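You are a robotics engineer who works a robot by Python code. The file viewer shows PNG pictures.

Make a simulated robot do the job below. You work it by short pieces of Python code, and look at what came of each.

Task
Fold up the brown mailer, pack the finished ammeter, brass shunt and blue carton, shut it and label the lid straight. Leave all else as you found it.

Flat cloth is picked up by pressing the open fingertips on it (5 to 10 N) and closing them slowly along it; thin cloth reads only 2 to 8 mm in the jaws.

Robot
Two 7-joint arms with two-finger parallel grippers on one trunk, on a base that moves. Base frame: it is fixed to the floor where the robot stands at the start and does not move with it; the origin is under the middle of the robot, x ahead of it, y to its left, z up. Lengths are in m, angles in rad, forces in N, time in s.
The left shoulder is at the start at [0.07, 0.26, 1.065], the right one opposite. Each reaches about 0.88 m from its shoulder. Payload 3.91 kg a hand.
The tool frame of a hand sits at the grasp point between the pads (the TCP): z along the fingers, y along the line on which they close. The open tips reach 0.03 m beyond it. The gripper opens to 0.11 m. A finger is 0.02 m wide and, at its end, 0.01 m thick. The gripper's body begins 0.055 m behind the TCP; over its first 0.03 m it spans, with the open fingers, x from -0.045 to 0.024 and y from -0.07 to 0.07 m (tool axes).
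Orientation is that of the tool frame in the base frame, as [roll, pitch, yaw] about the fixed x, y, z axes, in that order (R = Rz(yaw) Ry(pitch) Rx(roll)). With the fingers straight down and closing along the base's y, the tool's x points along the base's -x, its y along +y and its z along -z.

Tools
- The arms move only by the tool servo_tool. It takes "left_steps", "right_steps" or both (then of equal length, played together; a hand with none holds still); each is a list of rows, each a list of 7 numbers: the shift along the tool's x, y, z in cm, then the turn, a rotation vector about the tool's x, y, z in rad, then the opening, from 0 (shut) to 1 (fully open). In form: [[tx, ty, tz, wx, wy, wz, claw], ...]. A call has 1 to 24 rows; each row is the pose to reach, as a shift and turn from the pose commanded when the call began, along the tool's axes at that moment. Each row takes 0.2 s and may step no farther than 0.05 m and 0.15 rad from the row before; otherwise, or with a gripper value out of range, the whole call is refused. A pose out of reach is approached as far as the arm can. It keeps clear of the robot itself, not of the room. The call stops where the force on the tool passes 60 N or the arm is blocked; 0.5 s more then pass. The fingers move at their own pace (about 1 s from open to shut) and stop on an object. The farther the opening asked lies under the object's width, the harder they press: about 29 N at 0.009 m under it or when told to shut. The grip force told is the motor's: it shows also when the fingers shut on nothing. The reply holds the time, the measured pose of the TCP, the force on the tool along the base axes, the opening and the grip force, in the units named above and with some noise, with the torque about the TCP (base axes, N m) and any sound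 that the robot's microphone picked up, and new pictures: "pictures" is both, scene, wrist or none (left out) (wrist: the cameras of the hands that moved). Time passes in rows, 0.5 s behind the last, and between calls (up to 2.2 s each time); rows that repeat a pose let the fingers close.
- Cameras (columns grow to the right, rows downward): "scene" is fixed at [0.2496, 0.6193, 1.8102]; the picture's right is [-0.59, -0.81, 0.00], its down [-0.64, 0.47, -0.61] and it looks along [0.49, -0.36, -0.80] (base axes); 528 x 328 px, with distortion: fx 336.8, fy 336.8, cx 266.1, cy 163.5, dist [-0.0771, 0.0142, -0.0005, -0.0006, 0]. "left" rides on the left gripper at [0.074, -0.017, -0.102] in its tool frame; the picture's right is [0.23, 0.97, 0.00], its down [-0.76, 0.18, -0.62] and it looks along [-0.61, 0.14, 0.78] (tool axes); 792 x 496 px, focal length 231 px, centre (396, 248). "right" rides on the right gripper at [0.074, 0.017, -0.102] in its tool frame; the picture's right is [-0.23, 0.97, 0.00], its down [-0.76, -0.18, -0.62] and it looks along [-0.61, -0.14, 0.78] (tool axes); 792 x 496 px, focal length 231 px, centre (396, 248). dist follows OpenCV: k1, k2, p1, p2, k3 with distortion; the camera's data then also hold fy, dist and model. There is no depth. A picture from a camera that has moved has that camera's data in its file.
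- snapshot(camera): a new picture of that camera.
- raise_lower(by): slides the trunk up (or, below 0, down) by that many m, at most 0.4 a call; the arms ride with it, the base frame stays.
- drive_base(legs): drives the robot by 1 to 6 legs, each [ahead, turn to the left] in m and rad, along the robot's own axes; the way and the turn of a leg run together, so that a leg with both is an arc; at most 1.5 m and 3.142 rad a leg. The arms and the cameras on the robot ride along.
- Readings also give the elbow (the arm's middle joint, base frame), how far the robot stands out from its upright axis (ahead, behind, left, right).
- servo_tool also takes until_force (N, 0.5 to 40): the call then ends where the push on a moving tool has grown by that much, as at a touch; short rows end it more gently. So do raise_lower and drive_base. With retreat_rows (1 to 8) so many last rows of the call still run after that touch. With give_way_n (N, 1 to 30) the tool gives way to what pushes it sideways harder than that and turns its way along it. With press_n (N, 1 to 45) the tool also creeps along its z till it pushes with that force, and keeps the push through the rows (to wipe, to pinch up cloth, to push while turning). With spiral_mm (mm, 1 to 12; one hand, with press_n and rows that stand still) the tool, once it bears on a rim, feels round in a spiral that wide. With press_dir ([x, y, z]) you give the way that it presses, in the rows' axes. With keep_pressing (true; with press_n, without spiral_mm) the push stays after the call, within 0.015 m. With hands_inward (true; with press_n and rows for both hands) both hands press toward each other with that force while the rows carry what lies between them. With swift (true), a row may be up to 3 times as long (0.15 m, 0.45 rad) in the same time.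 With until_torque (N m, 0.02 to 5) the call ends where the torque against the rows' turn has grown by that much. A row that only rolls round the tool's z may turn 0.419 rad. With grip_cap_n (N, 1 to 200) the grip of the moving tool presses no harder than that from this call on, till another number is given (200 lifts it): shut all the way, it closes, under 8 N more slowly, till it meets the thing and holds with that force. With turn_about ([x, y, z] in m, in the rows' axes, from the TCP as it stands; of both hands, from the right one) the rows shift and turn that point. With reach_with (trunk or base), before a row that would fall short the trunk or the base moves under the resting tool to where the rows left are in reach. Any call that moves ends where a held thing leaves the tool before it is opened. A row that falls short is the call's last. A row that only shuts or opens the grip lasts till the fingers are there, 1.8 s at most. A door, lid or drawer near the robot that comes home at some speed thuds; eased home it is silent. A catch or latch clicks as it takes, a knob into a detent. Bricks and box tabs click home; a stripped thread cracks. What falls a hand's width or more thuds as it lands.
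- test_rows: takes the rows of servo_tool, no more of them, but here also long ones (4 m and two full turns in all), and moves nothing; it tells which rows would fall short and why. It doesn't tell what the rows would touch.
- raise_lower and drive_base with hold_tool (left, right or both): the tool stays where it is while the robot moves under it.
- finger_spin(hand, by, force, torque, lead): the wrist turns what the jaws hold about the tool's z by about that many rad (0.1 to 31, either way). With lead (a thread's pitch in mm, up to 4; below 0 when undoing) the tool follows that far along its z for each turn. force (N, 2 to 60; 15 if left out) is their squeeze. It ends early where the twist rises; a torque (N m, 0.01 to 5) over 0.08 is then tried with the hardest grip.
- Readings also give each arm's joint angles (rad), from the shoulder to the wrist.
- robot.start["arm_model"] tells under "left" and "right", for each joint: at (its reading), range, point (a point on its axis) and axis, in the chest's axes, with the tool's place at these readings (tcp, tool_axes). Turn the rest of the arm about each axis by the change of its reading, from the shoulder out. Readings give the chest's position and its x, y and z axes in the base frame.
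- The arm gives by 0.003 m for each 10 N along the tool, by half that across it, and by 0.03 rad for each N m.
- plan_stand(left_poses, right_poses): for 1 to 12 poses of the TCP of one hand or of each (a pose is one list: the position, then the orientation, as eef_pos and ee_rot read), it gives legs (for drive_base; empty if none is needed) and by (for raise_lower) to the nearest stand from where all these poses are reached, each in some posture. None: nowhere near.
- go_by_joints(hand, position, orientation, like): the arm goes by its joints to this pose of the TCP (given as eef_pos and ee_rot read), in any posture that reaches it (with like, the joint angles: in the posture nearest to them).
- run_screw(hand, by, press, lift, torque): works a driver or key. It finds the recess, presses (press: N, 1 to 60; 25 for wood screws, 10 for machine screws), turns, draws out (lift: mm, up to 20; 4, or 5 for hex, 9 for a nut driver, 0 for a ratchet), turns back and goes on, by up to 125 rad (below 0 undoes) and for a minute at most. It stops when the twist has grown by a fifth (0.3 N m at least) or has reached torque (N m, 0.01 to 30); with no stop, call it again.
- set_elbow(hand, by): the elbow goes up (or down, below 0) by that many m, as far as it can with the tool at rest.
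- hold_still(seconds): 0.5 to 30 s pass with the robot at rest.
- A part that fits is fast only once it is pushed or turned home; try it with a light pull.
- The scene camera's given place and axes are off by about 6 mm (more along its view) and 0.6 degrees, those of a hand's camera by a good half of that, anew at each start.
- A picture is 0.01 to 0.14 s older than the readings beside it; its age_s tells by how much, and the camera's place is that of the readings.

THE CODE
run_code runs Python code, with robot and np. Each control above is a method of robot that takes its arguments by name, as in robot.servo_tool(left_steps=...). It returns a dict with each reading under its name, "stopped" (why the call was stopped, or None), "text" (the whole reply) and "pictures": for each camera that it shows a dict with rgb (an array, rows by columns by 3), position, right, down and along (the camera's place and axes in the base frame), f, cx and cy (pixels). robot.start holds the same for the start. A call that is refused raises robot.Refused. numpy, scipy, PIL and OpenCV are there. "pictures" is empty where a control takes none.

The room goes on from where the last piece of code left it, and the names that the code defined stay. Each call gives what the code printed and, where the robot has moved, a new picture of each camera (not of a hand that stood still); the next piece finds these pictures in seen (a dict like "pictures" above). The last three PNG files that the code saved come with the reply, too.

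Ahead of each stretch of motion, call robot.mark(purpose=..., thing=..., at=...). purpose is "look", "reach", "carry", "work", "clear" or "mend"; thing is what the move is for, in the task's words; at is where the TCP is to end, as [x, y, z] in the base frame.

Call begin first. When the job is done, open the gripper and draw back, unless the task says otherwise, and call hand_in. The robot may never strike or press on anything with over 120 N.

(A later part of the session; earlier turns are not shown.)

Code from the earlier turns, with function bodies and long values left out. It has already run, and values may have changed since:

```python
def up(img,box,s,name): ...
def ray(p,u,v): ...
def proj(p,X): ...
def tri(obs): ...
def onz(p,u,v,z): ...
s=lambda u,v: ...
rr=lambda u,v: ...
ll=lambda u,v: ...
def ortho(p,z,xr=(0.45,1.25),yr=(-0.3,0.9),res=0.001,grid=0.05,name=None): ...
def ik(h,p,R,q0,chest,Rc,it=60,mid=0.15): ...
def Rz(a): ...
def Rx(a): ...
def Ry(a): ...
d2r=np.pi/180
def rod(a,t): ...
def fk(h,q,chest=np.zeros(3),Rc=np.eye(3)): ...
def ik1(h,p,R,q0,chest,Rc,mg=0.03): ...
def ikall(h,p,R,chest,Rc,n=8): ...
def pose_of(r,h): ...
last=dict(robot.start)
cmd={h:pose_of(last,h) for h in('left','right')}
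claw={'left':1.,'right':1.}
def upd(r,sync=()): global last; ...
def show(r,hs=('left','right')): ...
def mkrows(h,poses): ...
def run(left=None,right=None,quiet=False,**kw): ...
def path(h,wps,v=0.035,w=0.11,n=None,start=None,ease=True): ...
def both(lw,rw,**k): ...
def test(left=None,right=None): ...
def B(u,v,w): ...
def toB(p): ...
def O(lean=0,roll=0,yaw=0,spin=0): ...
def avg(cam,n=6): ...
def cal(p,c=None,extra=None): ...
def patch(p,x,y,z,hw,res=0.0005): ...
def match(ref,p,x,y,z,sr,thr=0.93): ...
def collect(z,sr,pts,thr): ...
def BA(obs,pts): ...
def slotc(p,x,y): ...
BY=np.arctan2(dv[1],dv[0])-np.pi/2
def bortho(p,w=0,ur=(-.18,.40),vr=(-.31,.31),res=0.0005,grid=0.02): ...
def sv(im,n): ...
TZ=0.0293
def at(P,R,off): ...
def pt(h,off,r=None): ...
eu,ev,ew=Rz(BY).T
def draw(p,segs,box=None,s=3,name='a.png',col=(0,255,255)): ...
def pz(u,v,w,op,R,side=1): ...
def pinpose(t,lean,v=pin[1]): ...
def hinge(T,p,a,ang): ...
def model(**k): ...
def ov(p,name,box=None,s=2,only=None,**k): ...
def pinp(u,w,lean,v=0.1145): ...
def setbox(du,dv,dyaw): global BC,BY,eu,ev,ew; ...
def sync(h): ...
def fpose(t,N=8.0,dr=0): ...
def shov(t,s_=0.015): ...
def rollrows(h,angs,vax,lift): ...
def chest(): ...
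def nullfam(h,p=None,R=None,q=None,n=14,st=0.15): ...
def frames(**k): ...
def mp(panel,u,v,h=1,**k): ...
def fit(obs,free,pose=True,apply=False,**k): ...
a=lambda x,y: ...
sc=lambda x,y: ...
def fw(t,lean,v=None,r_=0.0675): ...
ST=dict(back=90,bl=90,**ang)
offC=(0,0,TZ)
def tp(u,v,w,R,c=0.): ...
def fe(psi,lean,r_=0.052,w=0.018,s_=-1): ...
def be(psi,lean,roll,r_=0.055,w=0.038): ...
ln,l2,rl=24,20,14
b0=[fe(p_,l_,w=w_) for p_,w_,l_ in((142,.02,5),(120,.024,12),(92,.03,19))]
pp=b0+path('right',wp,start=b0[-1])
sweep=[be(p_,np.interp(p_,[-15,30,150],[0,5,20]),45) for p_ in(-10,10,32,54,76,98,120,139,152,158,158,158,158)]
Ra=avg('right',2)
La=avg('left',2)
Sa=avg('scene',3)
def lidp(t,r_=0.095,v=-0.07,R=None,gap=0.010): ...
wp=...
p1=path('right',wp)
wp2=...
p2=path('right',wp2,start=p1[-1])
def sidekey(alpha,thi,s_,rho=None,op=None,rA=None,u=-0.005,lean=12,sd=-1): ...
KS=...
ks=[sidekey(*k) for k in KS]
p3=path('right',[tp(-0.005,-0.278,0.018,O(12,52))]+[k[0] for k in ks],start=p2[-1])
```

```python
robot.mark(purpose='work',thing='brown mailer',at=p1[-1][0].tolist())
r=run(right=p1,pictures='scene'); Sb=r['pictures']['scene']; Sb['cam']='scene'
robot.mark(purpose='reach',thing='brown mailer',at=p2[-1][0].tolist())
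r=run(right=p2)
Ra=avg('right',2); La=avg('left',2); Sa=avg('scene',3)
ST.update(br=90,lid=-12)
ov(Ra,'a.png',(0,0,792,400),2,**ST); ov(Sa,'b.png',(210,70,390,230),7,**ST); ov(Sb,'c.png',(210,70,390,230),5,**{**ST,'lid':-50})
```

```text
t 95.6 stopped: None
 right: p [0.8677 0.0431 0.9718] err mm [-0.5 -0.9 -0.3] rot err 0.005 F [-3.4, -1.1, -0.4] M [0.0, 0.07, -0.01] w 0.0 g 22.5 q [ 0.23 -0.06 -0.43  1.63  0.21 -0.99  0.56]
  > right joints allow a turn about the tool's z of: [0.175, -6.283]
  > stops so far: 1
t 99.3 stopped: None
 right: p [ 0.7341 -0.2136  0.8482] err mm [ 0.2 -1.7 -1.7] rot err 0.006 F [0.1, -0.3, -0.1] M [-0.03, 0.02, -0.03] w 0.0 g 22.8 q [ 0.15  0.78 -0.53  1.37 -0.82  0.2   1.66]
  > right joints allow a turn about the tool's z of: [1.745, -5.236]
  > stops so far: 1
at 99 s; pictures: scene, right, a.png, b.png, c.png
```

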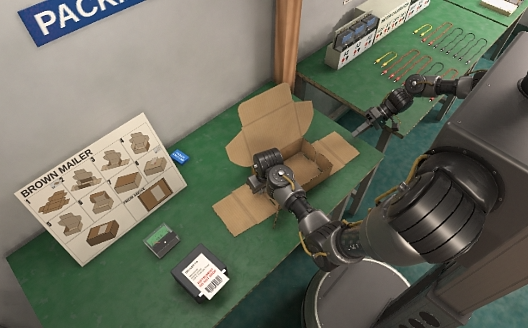

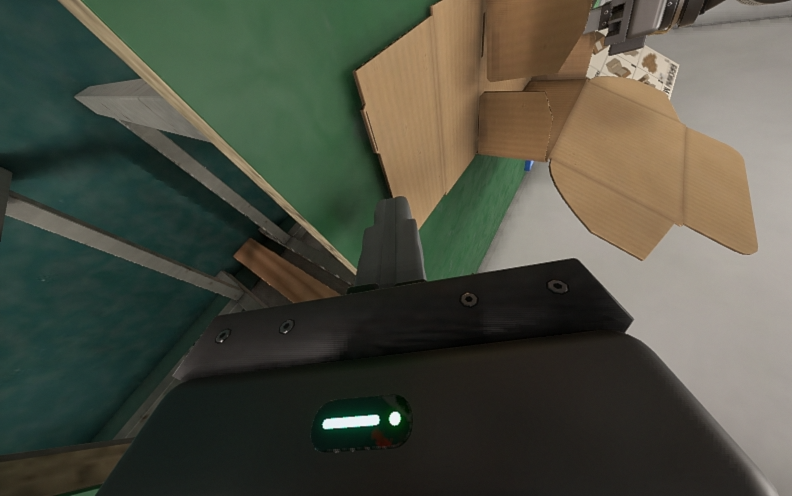

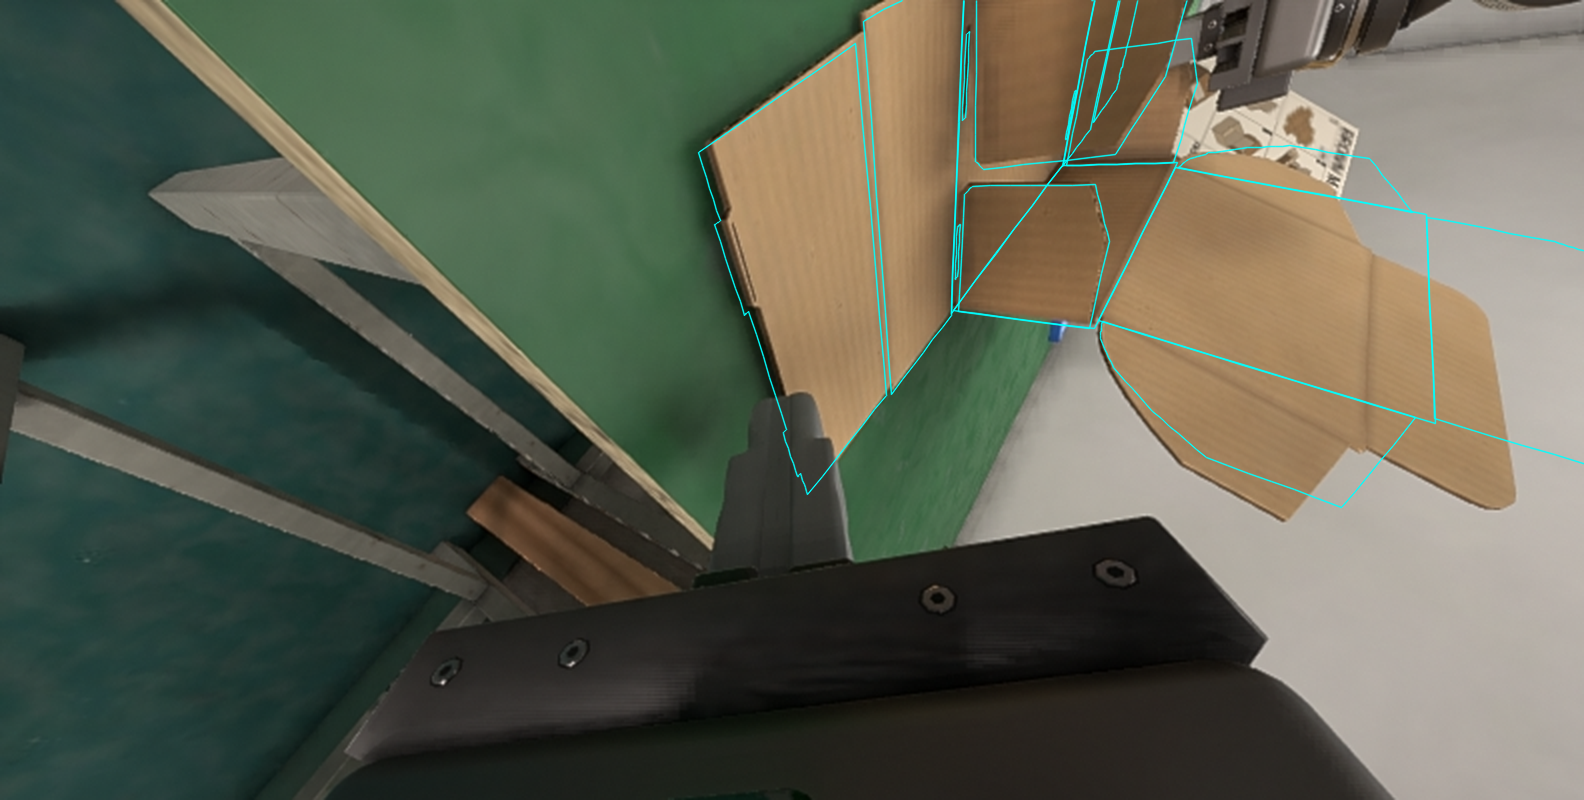

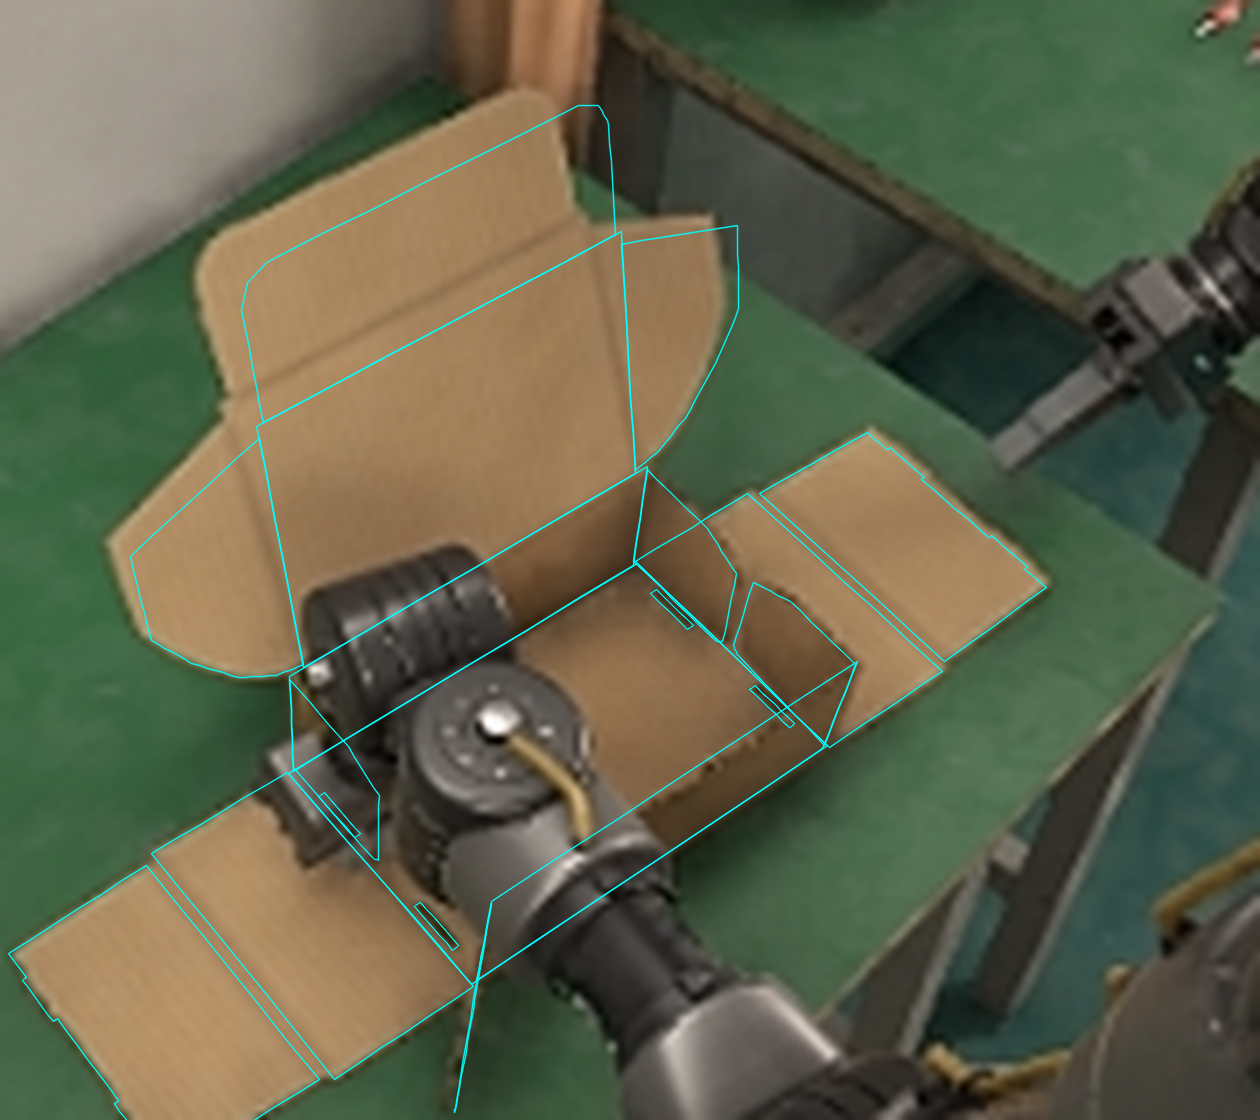

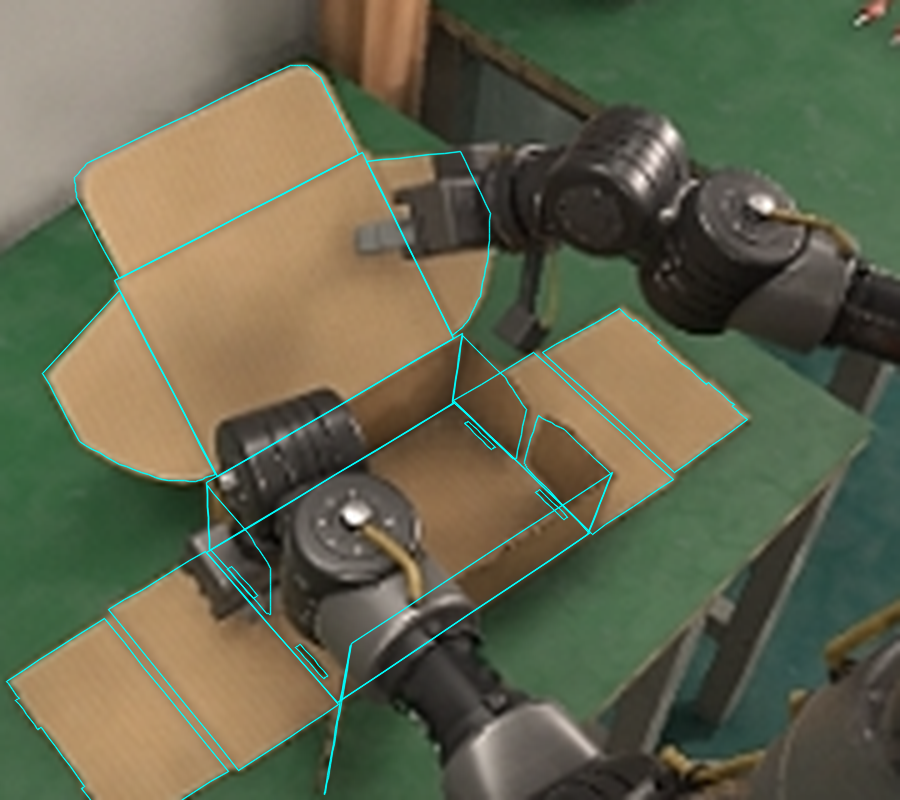

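```python
ST.update(lid=-23); sync('left'); sync('right')
ps=rollrows('left',[0,-1.5,-4,-6.5,-8.5,-10],0.124,0.0068)
test(left=ps)
robot.mark(purpose='work',thing='brown mailer',at=ps[-1][0].tolist())
r=run(left=ps)
Ra=avg('right',2)
segs=[([B(u,-0.2895+0.006*(w/0.06),w) for u in(0.0715,-0.0715)],int(w*1000)) for w in(0,0.01,0.02,0.03,0.04,0.05,0.06)]
draw(Ra,segs,(250,0,650,330),3,'a.png'); print(pt('right',offC))
```

```text
every row is in reach
t 100.8 stopped: None
 left: p [0.7565 0.2445 0.8354] err mm [-1.9 -1.1  3.1] rot err 0.024 F [1.6, -0.1, 19.4] M [0.69, 0.45, 0.27] w 0.0024 g 29.0 q [ 0.26 -0.16  0.04  1.33 -0.26 -1.44  0.05]
  > left joints allow a turn about the tool's z of: [5.585, 0.0]
  > stops so far: 1
[-0.0029 -0.3126  0.0272]
at 101 s; pictures: scene, left, a.png
```

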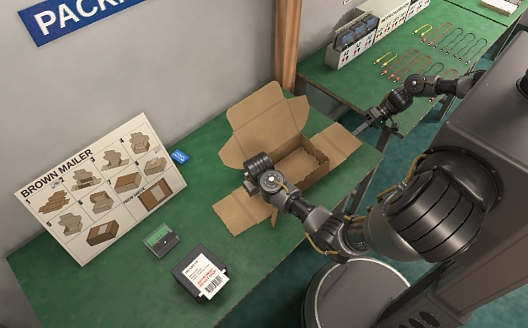

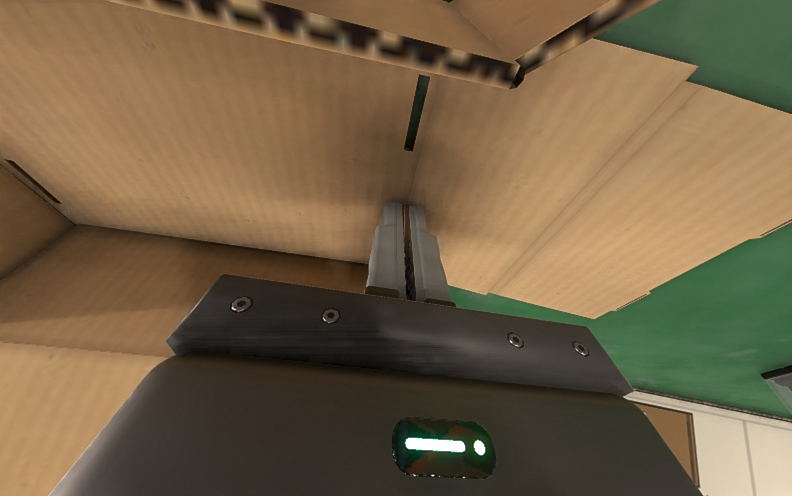

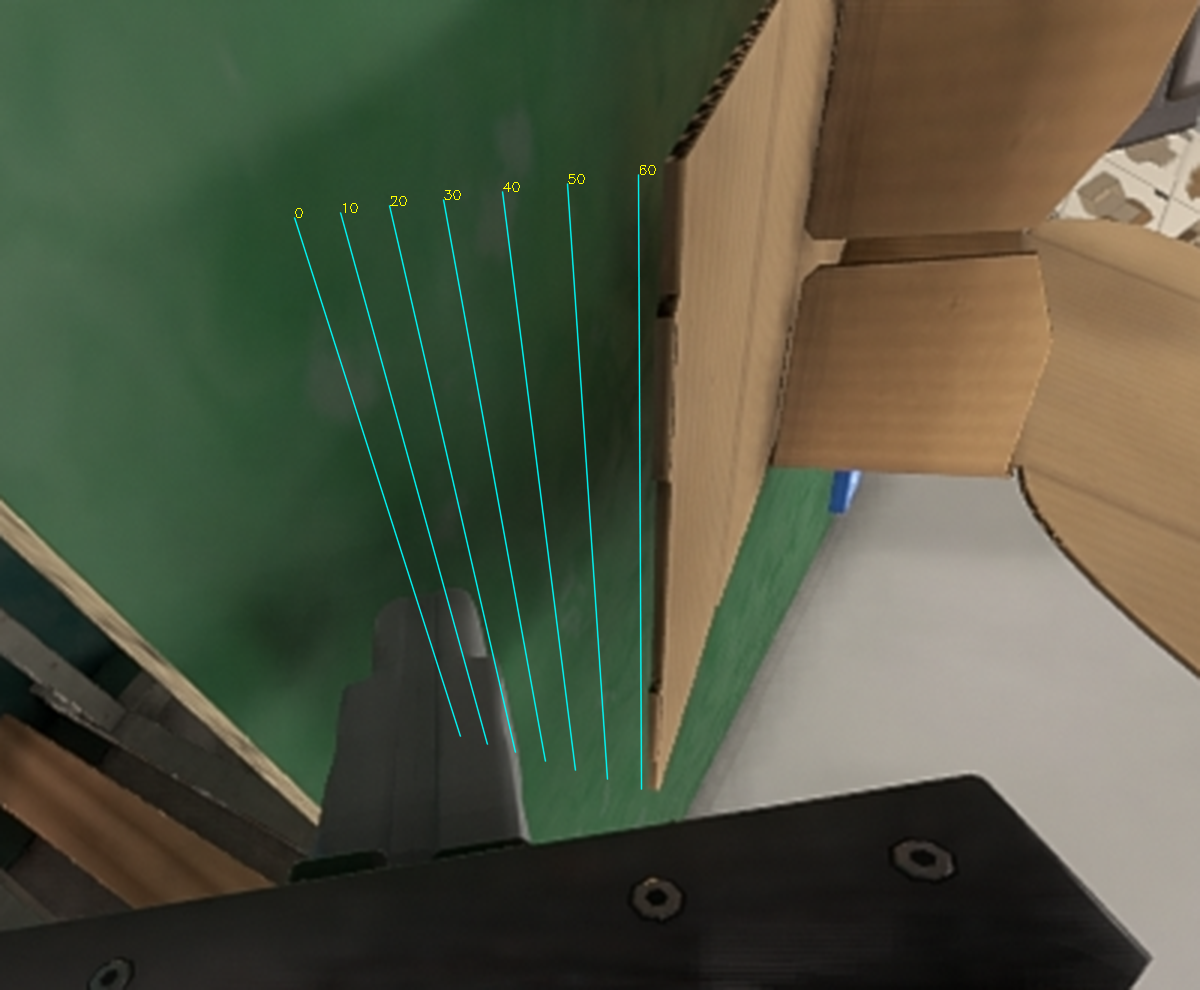

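```python
wp=[tp(-0.005,-0.275,0.032,O(12,52))]+[k[0] for k in ks[:6]]
pr=path('right',wp,v=0.028,w=0.10); print(len(pr))
pl=[(cmd['left'][0],cmd['left'][1],0.)]*2+rollrows('left',[1.5,4,6.5,8.5,10],0.124,0.0)
pl=[(p-ew*0.0058*np.clip((i-2)/4,0,1),R,c) for i,(p,R,c) in enumerate(pl)]
robot.mark(purpose='work',thing='brown mailer',at=pr[-1][0].tolist())
r=run(left=pl,right=pr)
Ra=avg('right',2); La=avg('left',2); Sa=avg('scene',3)
ST.update(orr=90,sr=42,ir=43)
ov(Ra,'a.png',(0,0,792,400),2,**ST); ov(Sa,'b.png',(210,70,390,230),7,**ST); ov(La,'c.png',(0,0,500,400),3,**ST)
```

```text
18
t 105.1 stopped: None
 left: p [0.7569 0.2387 0.8346] err mm [-1.5 -1.2  8.9] rot err 0.002 F [0.3, 0.3, 29.9] M [0.25, 0.32, 0.19] w 0.0025 g 29.4 q [ 0.26 -0.05 -0.26  1.34 -0.12 -1.42  0.17]
 right: p [0.7355 0.0188 0.9025] err mm [ 1.7  0.2 -0.2] rot err 0.010 F [1.1, -4.4, 1.6] M [-0.12, 0.0, -0.01] w 0.0728 g 1.8 q [ 0.43  0.4  -0.76  1.68 -1.01 -0.74  2.12]
  > left joints allow a turn about the tool's z of: [5.585, -1.047]
  > right joints allow a turn about the tool's z of: [1.396, -5.934]
  > stops so far: 1
at 105 s; pictures: scene, right, left, a.png, b.png, c.png
```

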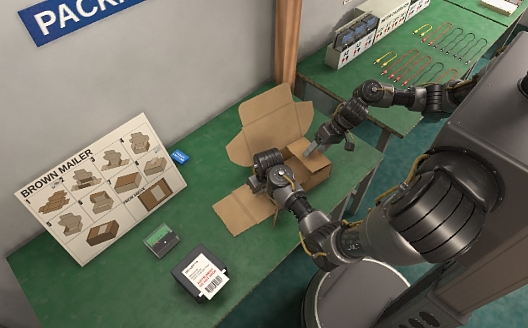

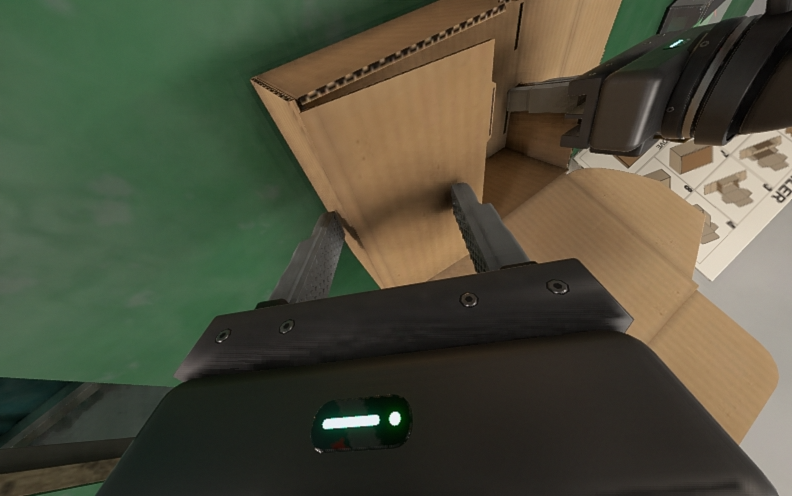

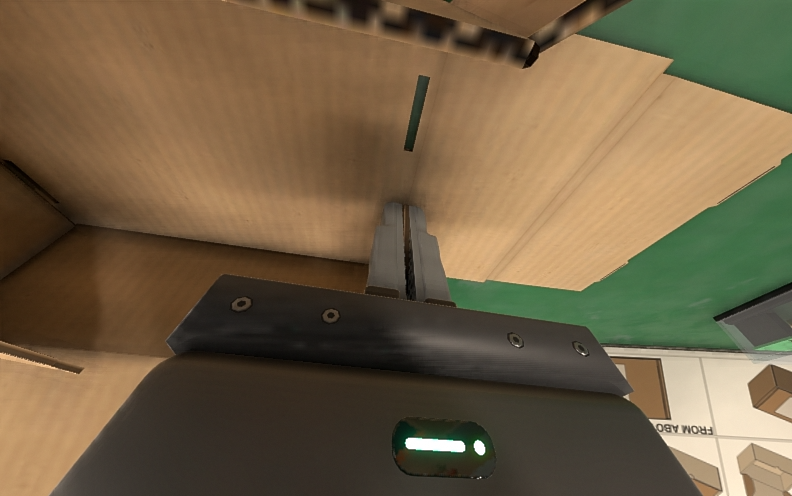

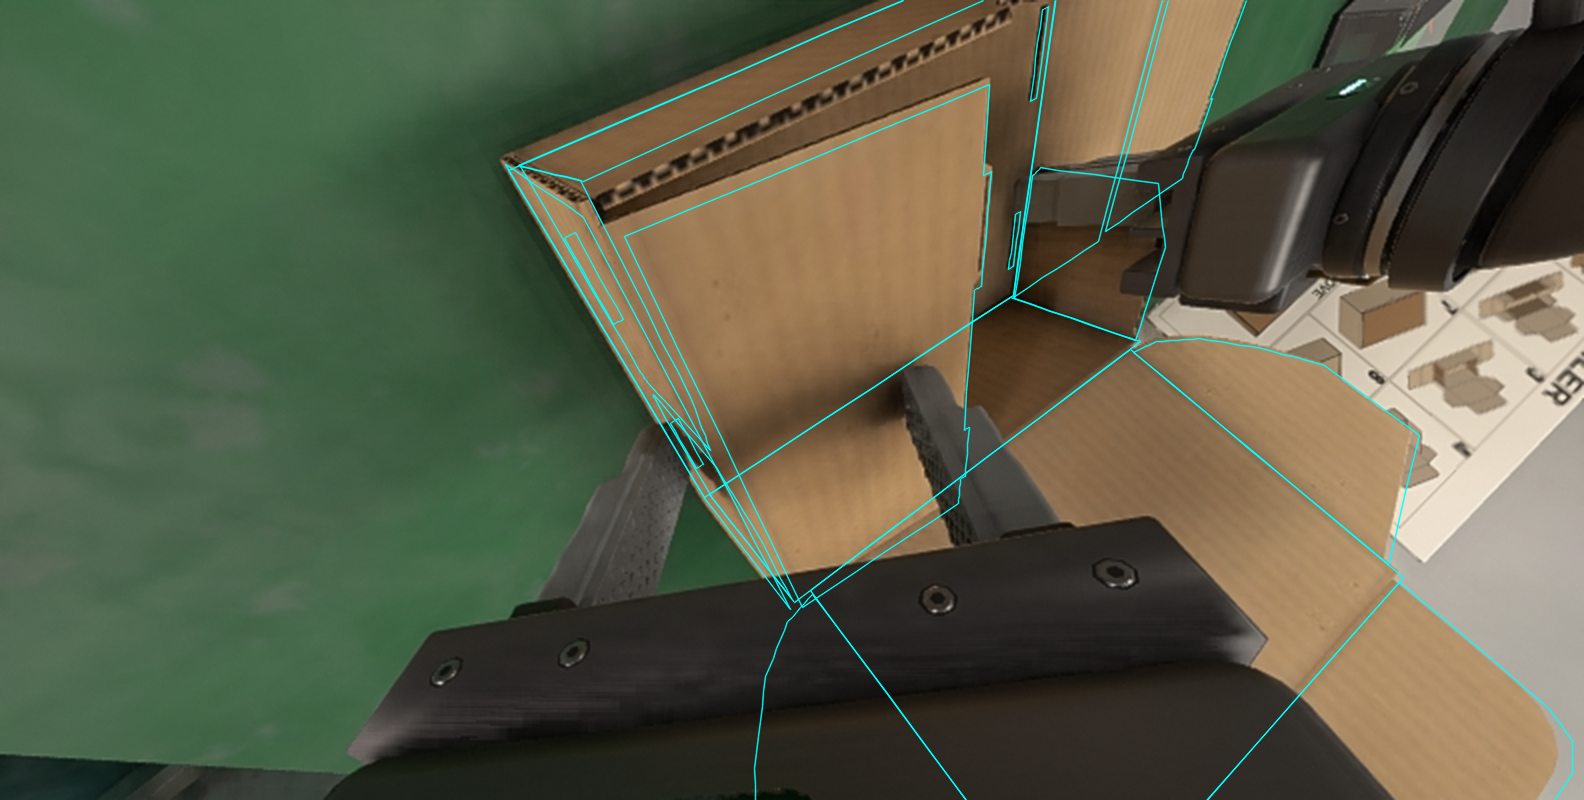

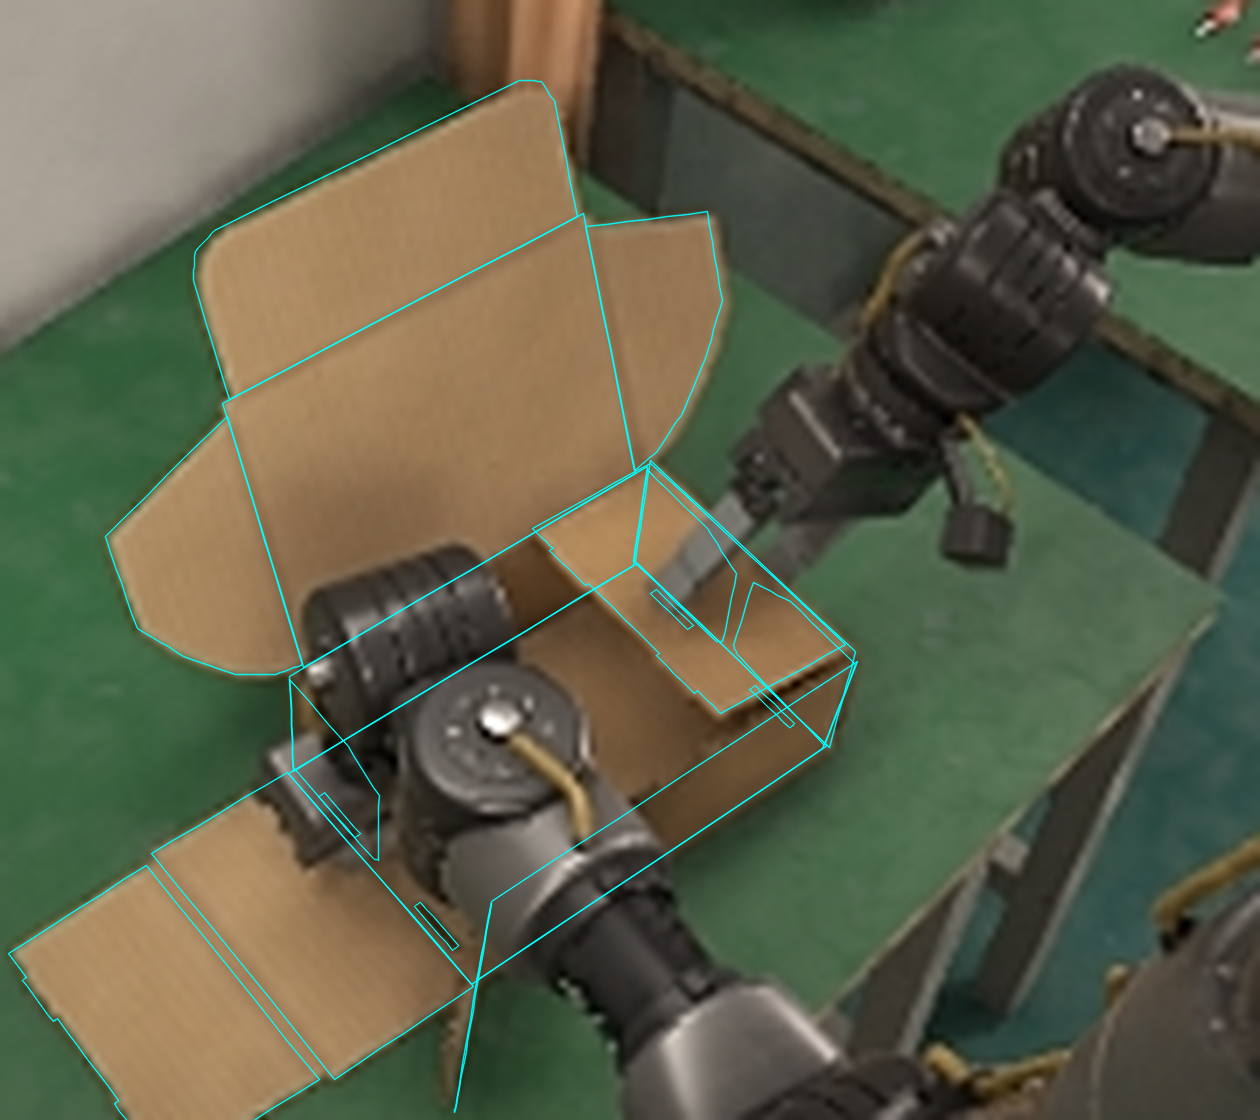

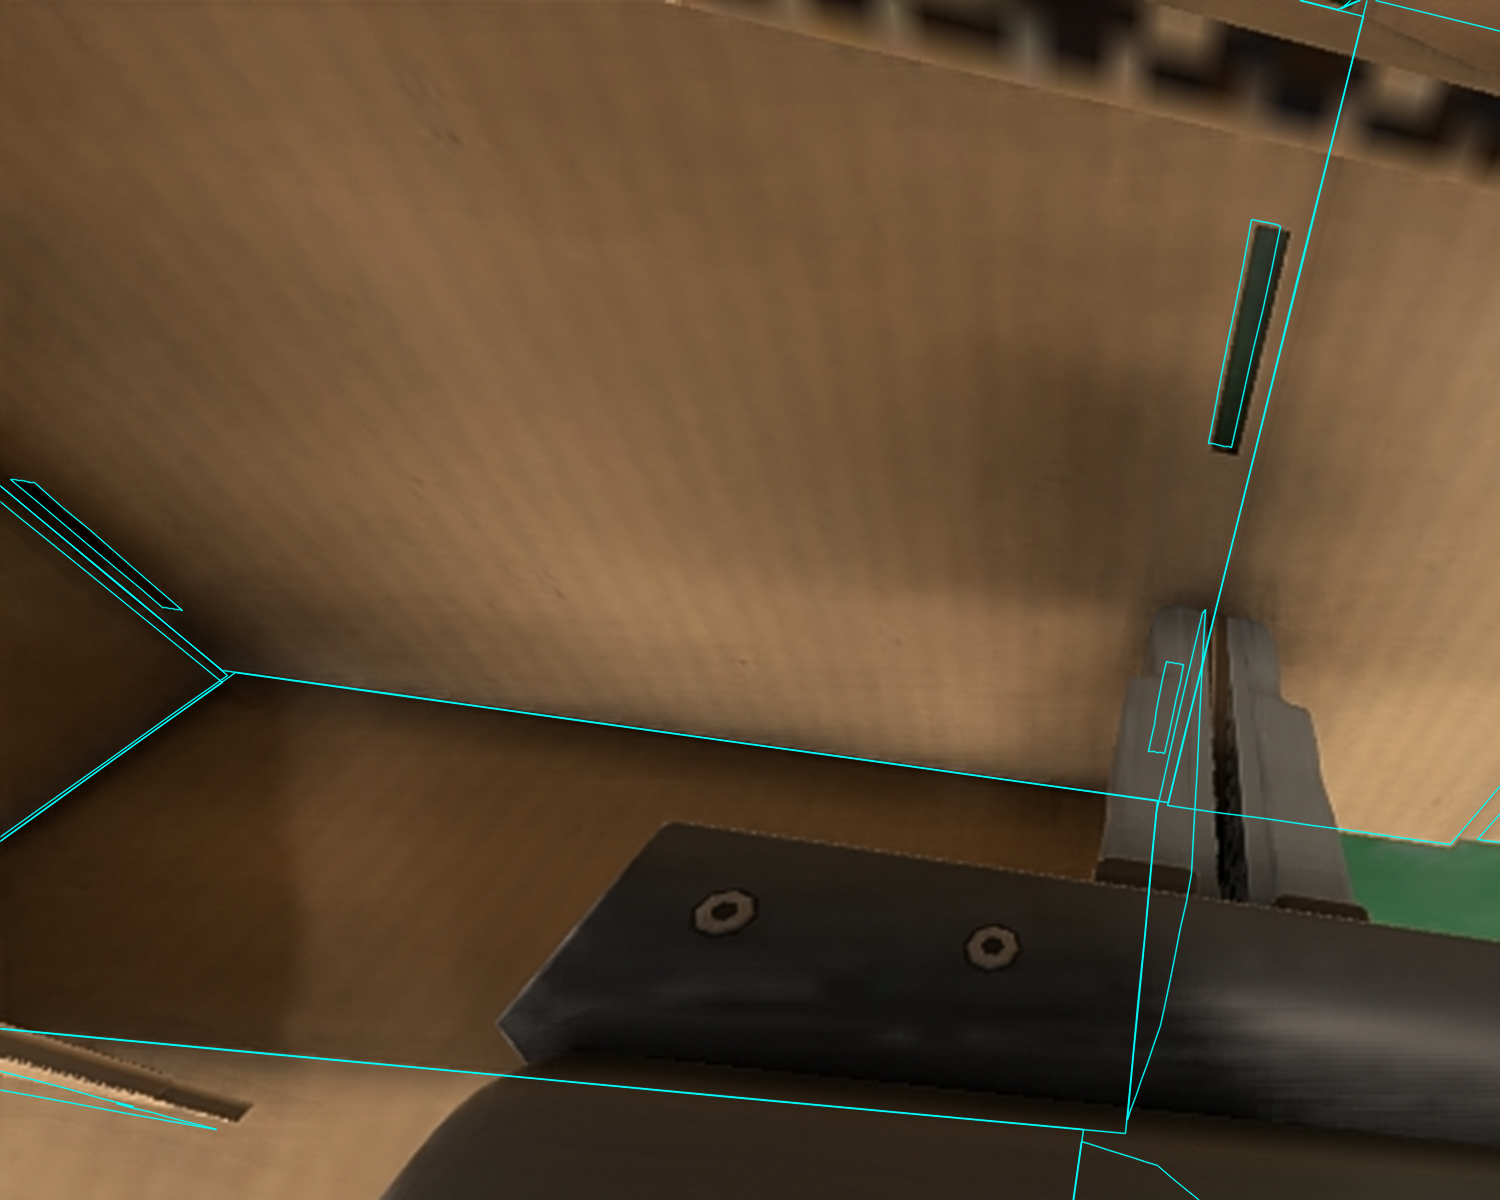

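```python
pr=path('right',[k[0] for k in ks[6:]],v=0.012,w=0.07); print(len(pr))
robot.mark(purpose='work',thing='brown mailer',at=pr[-1][0].tolist())
r=run(right=pr,until_force=14)
Ra=avg('right',2); La=avg('left',2)
ST.update(orr=90,sr=80,ir=80)
ov(Ra,'a.png',(200,0,700,330),3,**ST); ov(La,'c.png',(0,60,300,360),4,**ST)
```

```text
9
t 107.0 stopped: stopped in row 6 (right hand): the force on the tool changed by as much as was asked; the commanded pose now lies on the row's line, as far along as the tool got
 right: p [0.7391 0.0237 0.8876] err mm [-0.1 -0.2  0.1] rot err 0.000 F [-0.8, -1.4, 0.1] M [-0.03, 0.03, -0.05] w 0.0549 g 3.2 q [ 0.55  0.27 -0.84  1.57 -1.29 -1.01  2.34]
  > right joints allow a turn about the tool's z of: [2.094, -6.283]
  > stops so far: 1
  > stopped in row 6 (right hand): the force on the tool changed by as much as was asked; the commanded pose now lies on the row's line, as far along as the tool got
at 107 s; pictures: scene, right, a.png, c.png
```

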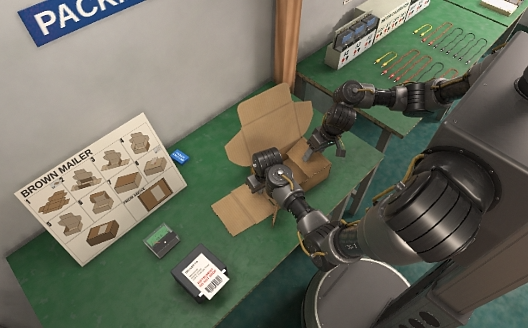

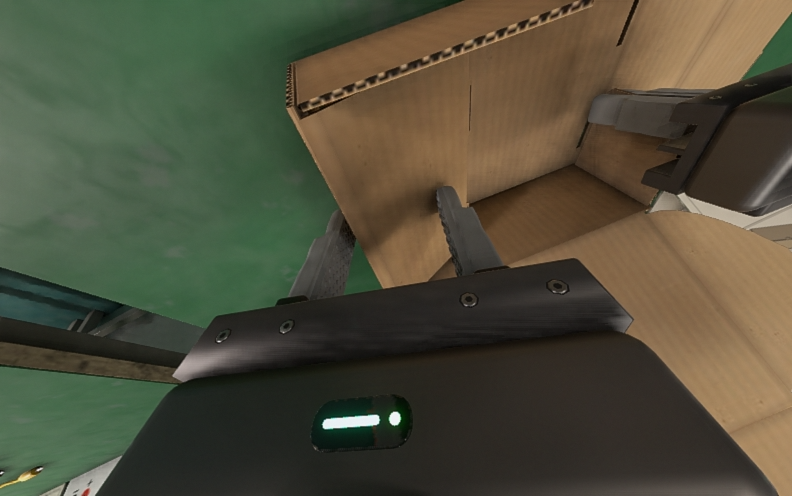

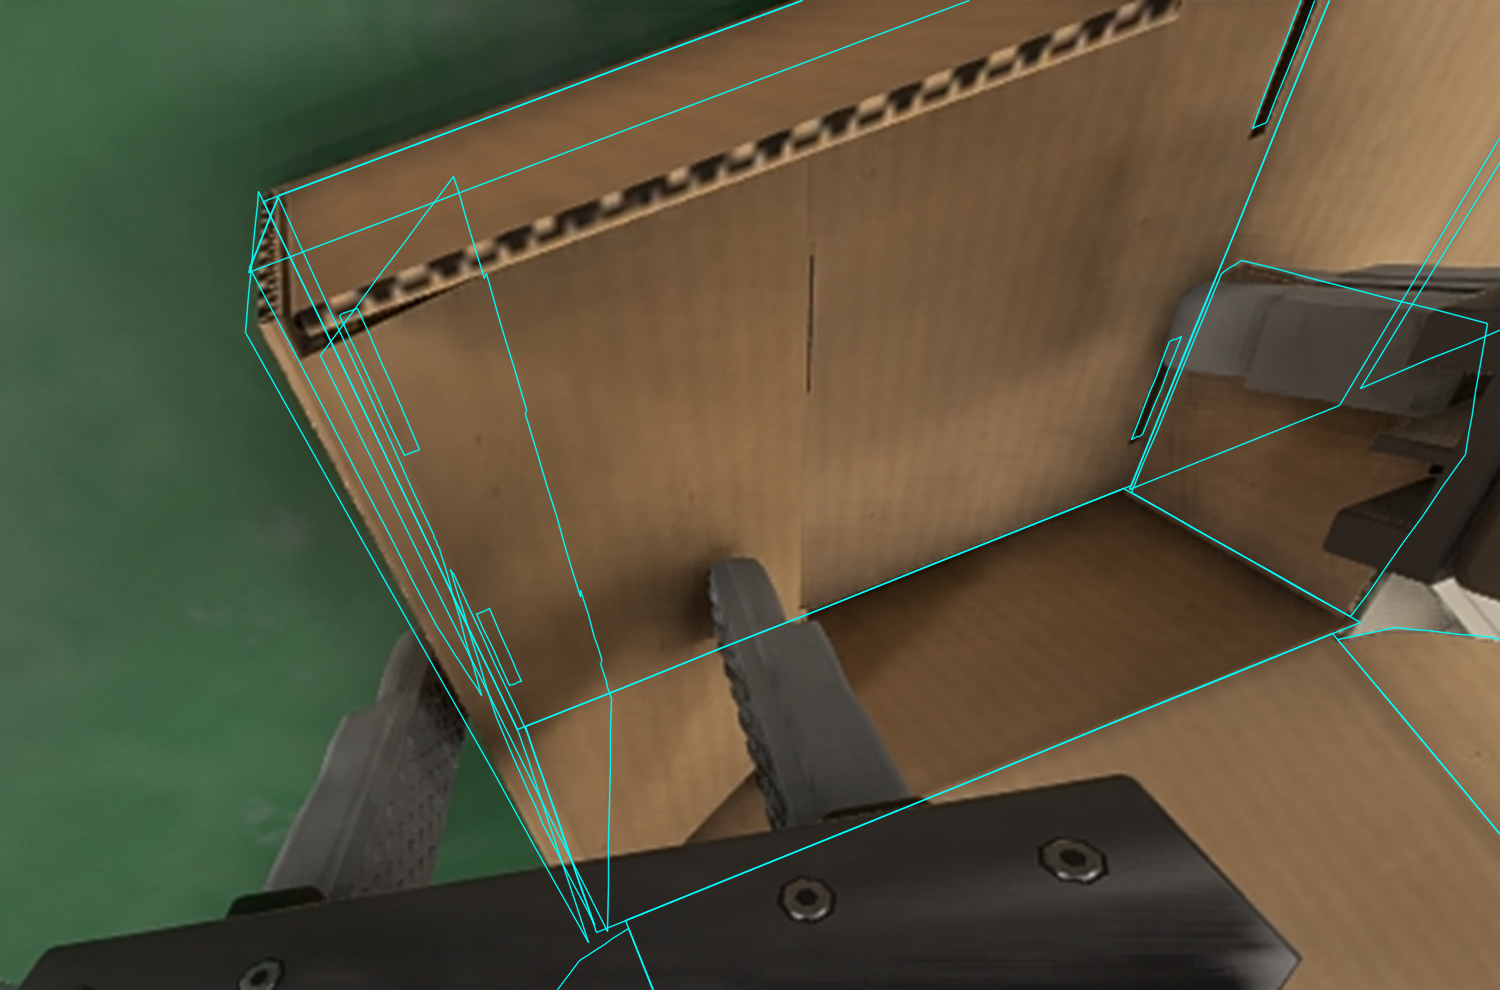

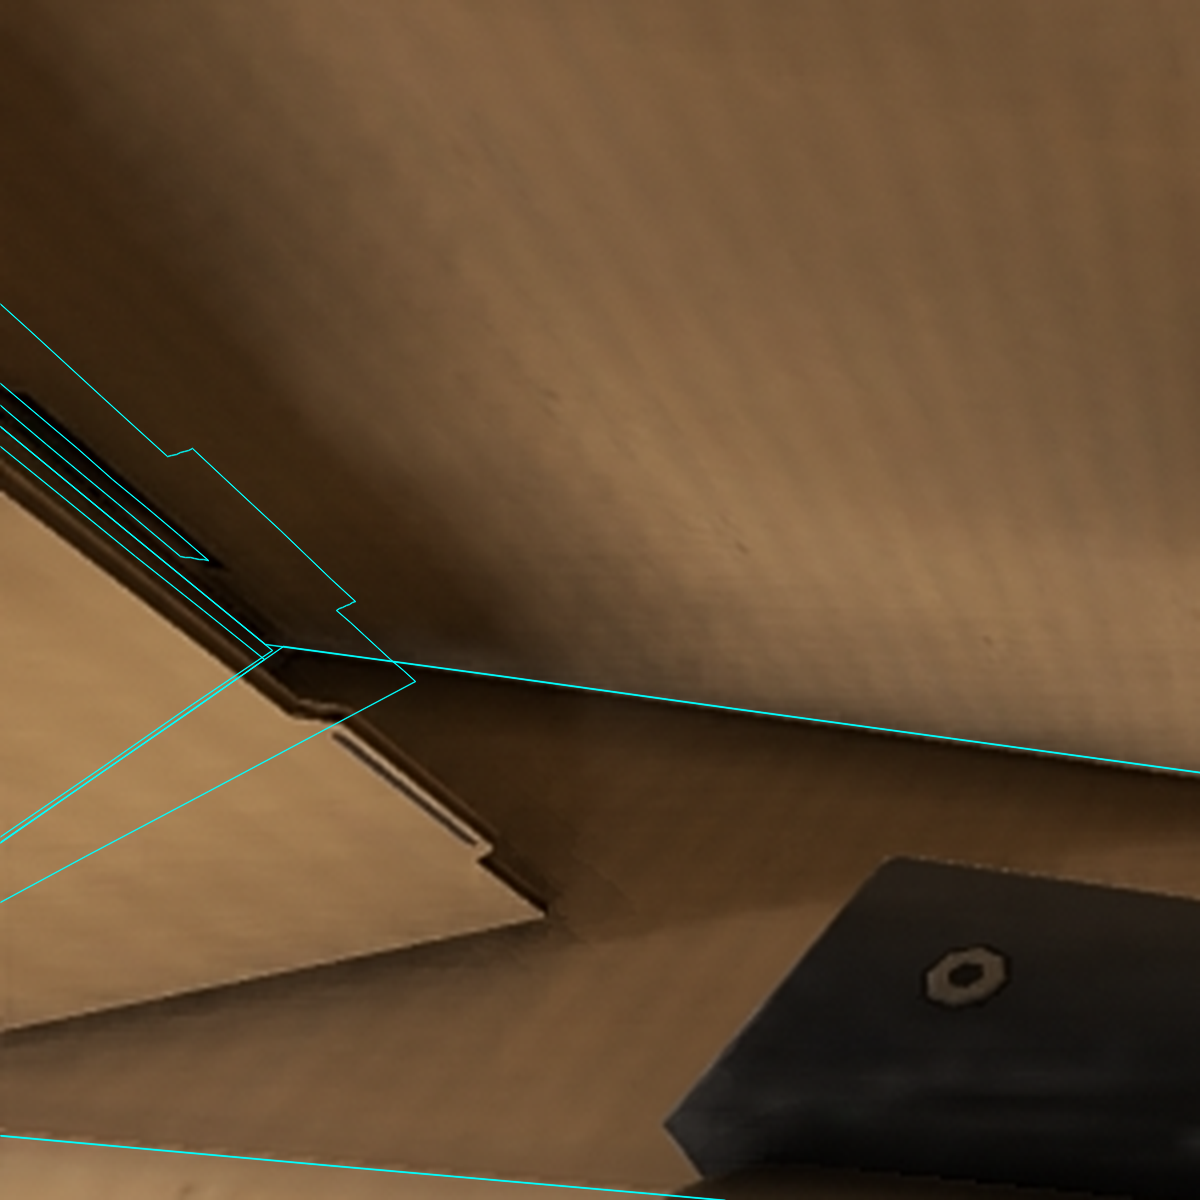

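```python
claw['right']=last['right_width']/0.11
R_=Rz(BY).T@pose_of(last,'right')[1]; print('roll',np.degrees(np.arcsin(R_[2,1])),'A',pt('right',(0,-0.0275,TZ)),'B',pt('right',(0,0.0275,TZ)))
def sh(k,dv): return (k[0]+ev*dv,k[1],k[2])
pr=path('right',[sh(ks[7][0],-0.001),sh(ks[8][0],-0.0005)],v=0.009,w=0.06); print(len(pr),[round(x[2]*110) for x in pr])
robot.mark(purpose='work',thing='brown mailer',at=pr[-1][0].tolist())
r=run(right=pr[:4],grip_cap_n=25)
if np.linalg.norm(last['right_wrist_force'])<12 and last['right_gripper_force']<12: r=run(right=pr[4:])
Ra=avg('right',2); La=avg('left',2)
ov(Ra,'a.png',(200,0,700,330),3,**ST); ov(La,'c.png',(0,60,300,360),4,**ST)
```

```text
roll 14.676483331591117 A [ 0.0003 -0.1183  0.0506] B [ 0.0004 -0.0651  0.0646]
5 [53, 50, 46, 36, 29]
t 108.2 stopped: None
 right: p [0.7343 0.0209 0.8675] err mm [0.5 1.2 0.8] rot err 0.011 F [0.1, 0.3, 3.0] M [0.06, -0.01, 0.02] w 0.0365 g 1.3 q [ 0.59  0.18 -0.91  1.43 -1.43 -1.15  2.46]
  > right joints allow a turn about the tool's z of: [3.316, -6.283]
  > stops so far: 1
t 109.0 stopped: None
 right: p [0.7346 0.0176 0.8635] err mm [0.8 1.7 1.6] rot err 0.009 F [-0.3, 0.9, 0.6] M [0.06, 0.04, 0.01] w 0.029 g 1.1 q [ 0.6   0.17 -0.91  1.4  -1.43 -1.15  2.45]
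  > right joints allow a turn about the tool's z of: [3.316, -6.283]
  > stops so far: 1
at 109 s; pictures: scene, right, a.png, c.png
```

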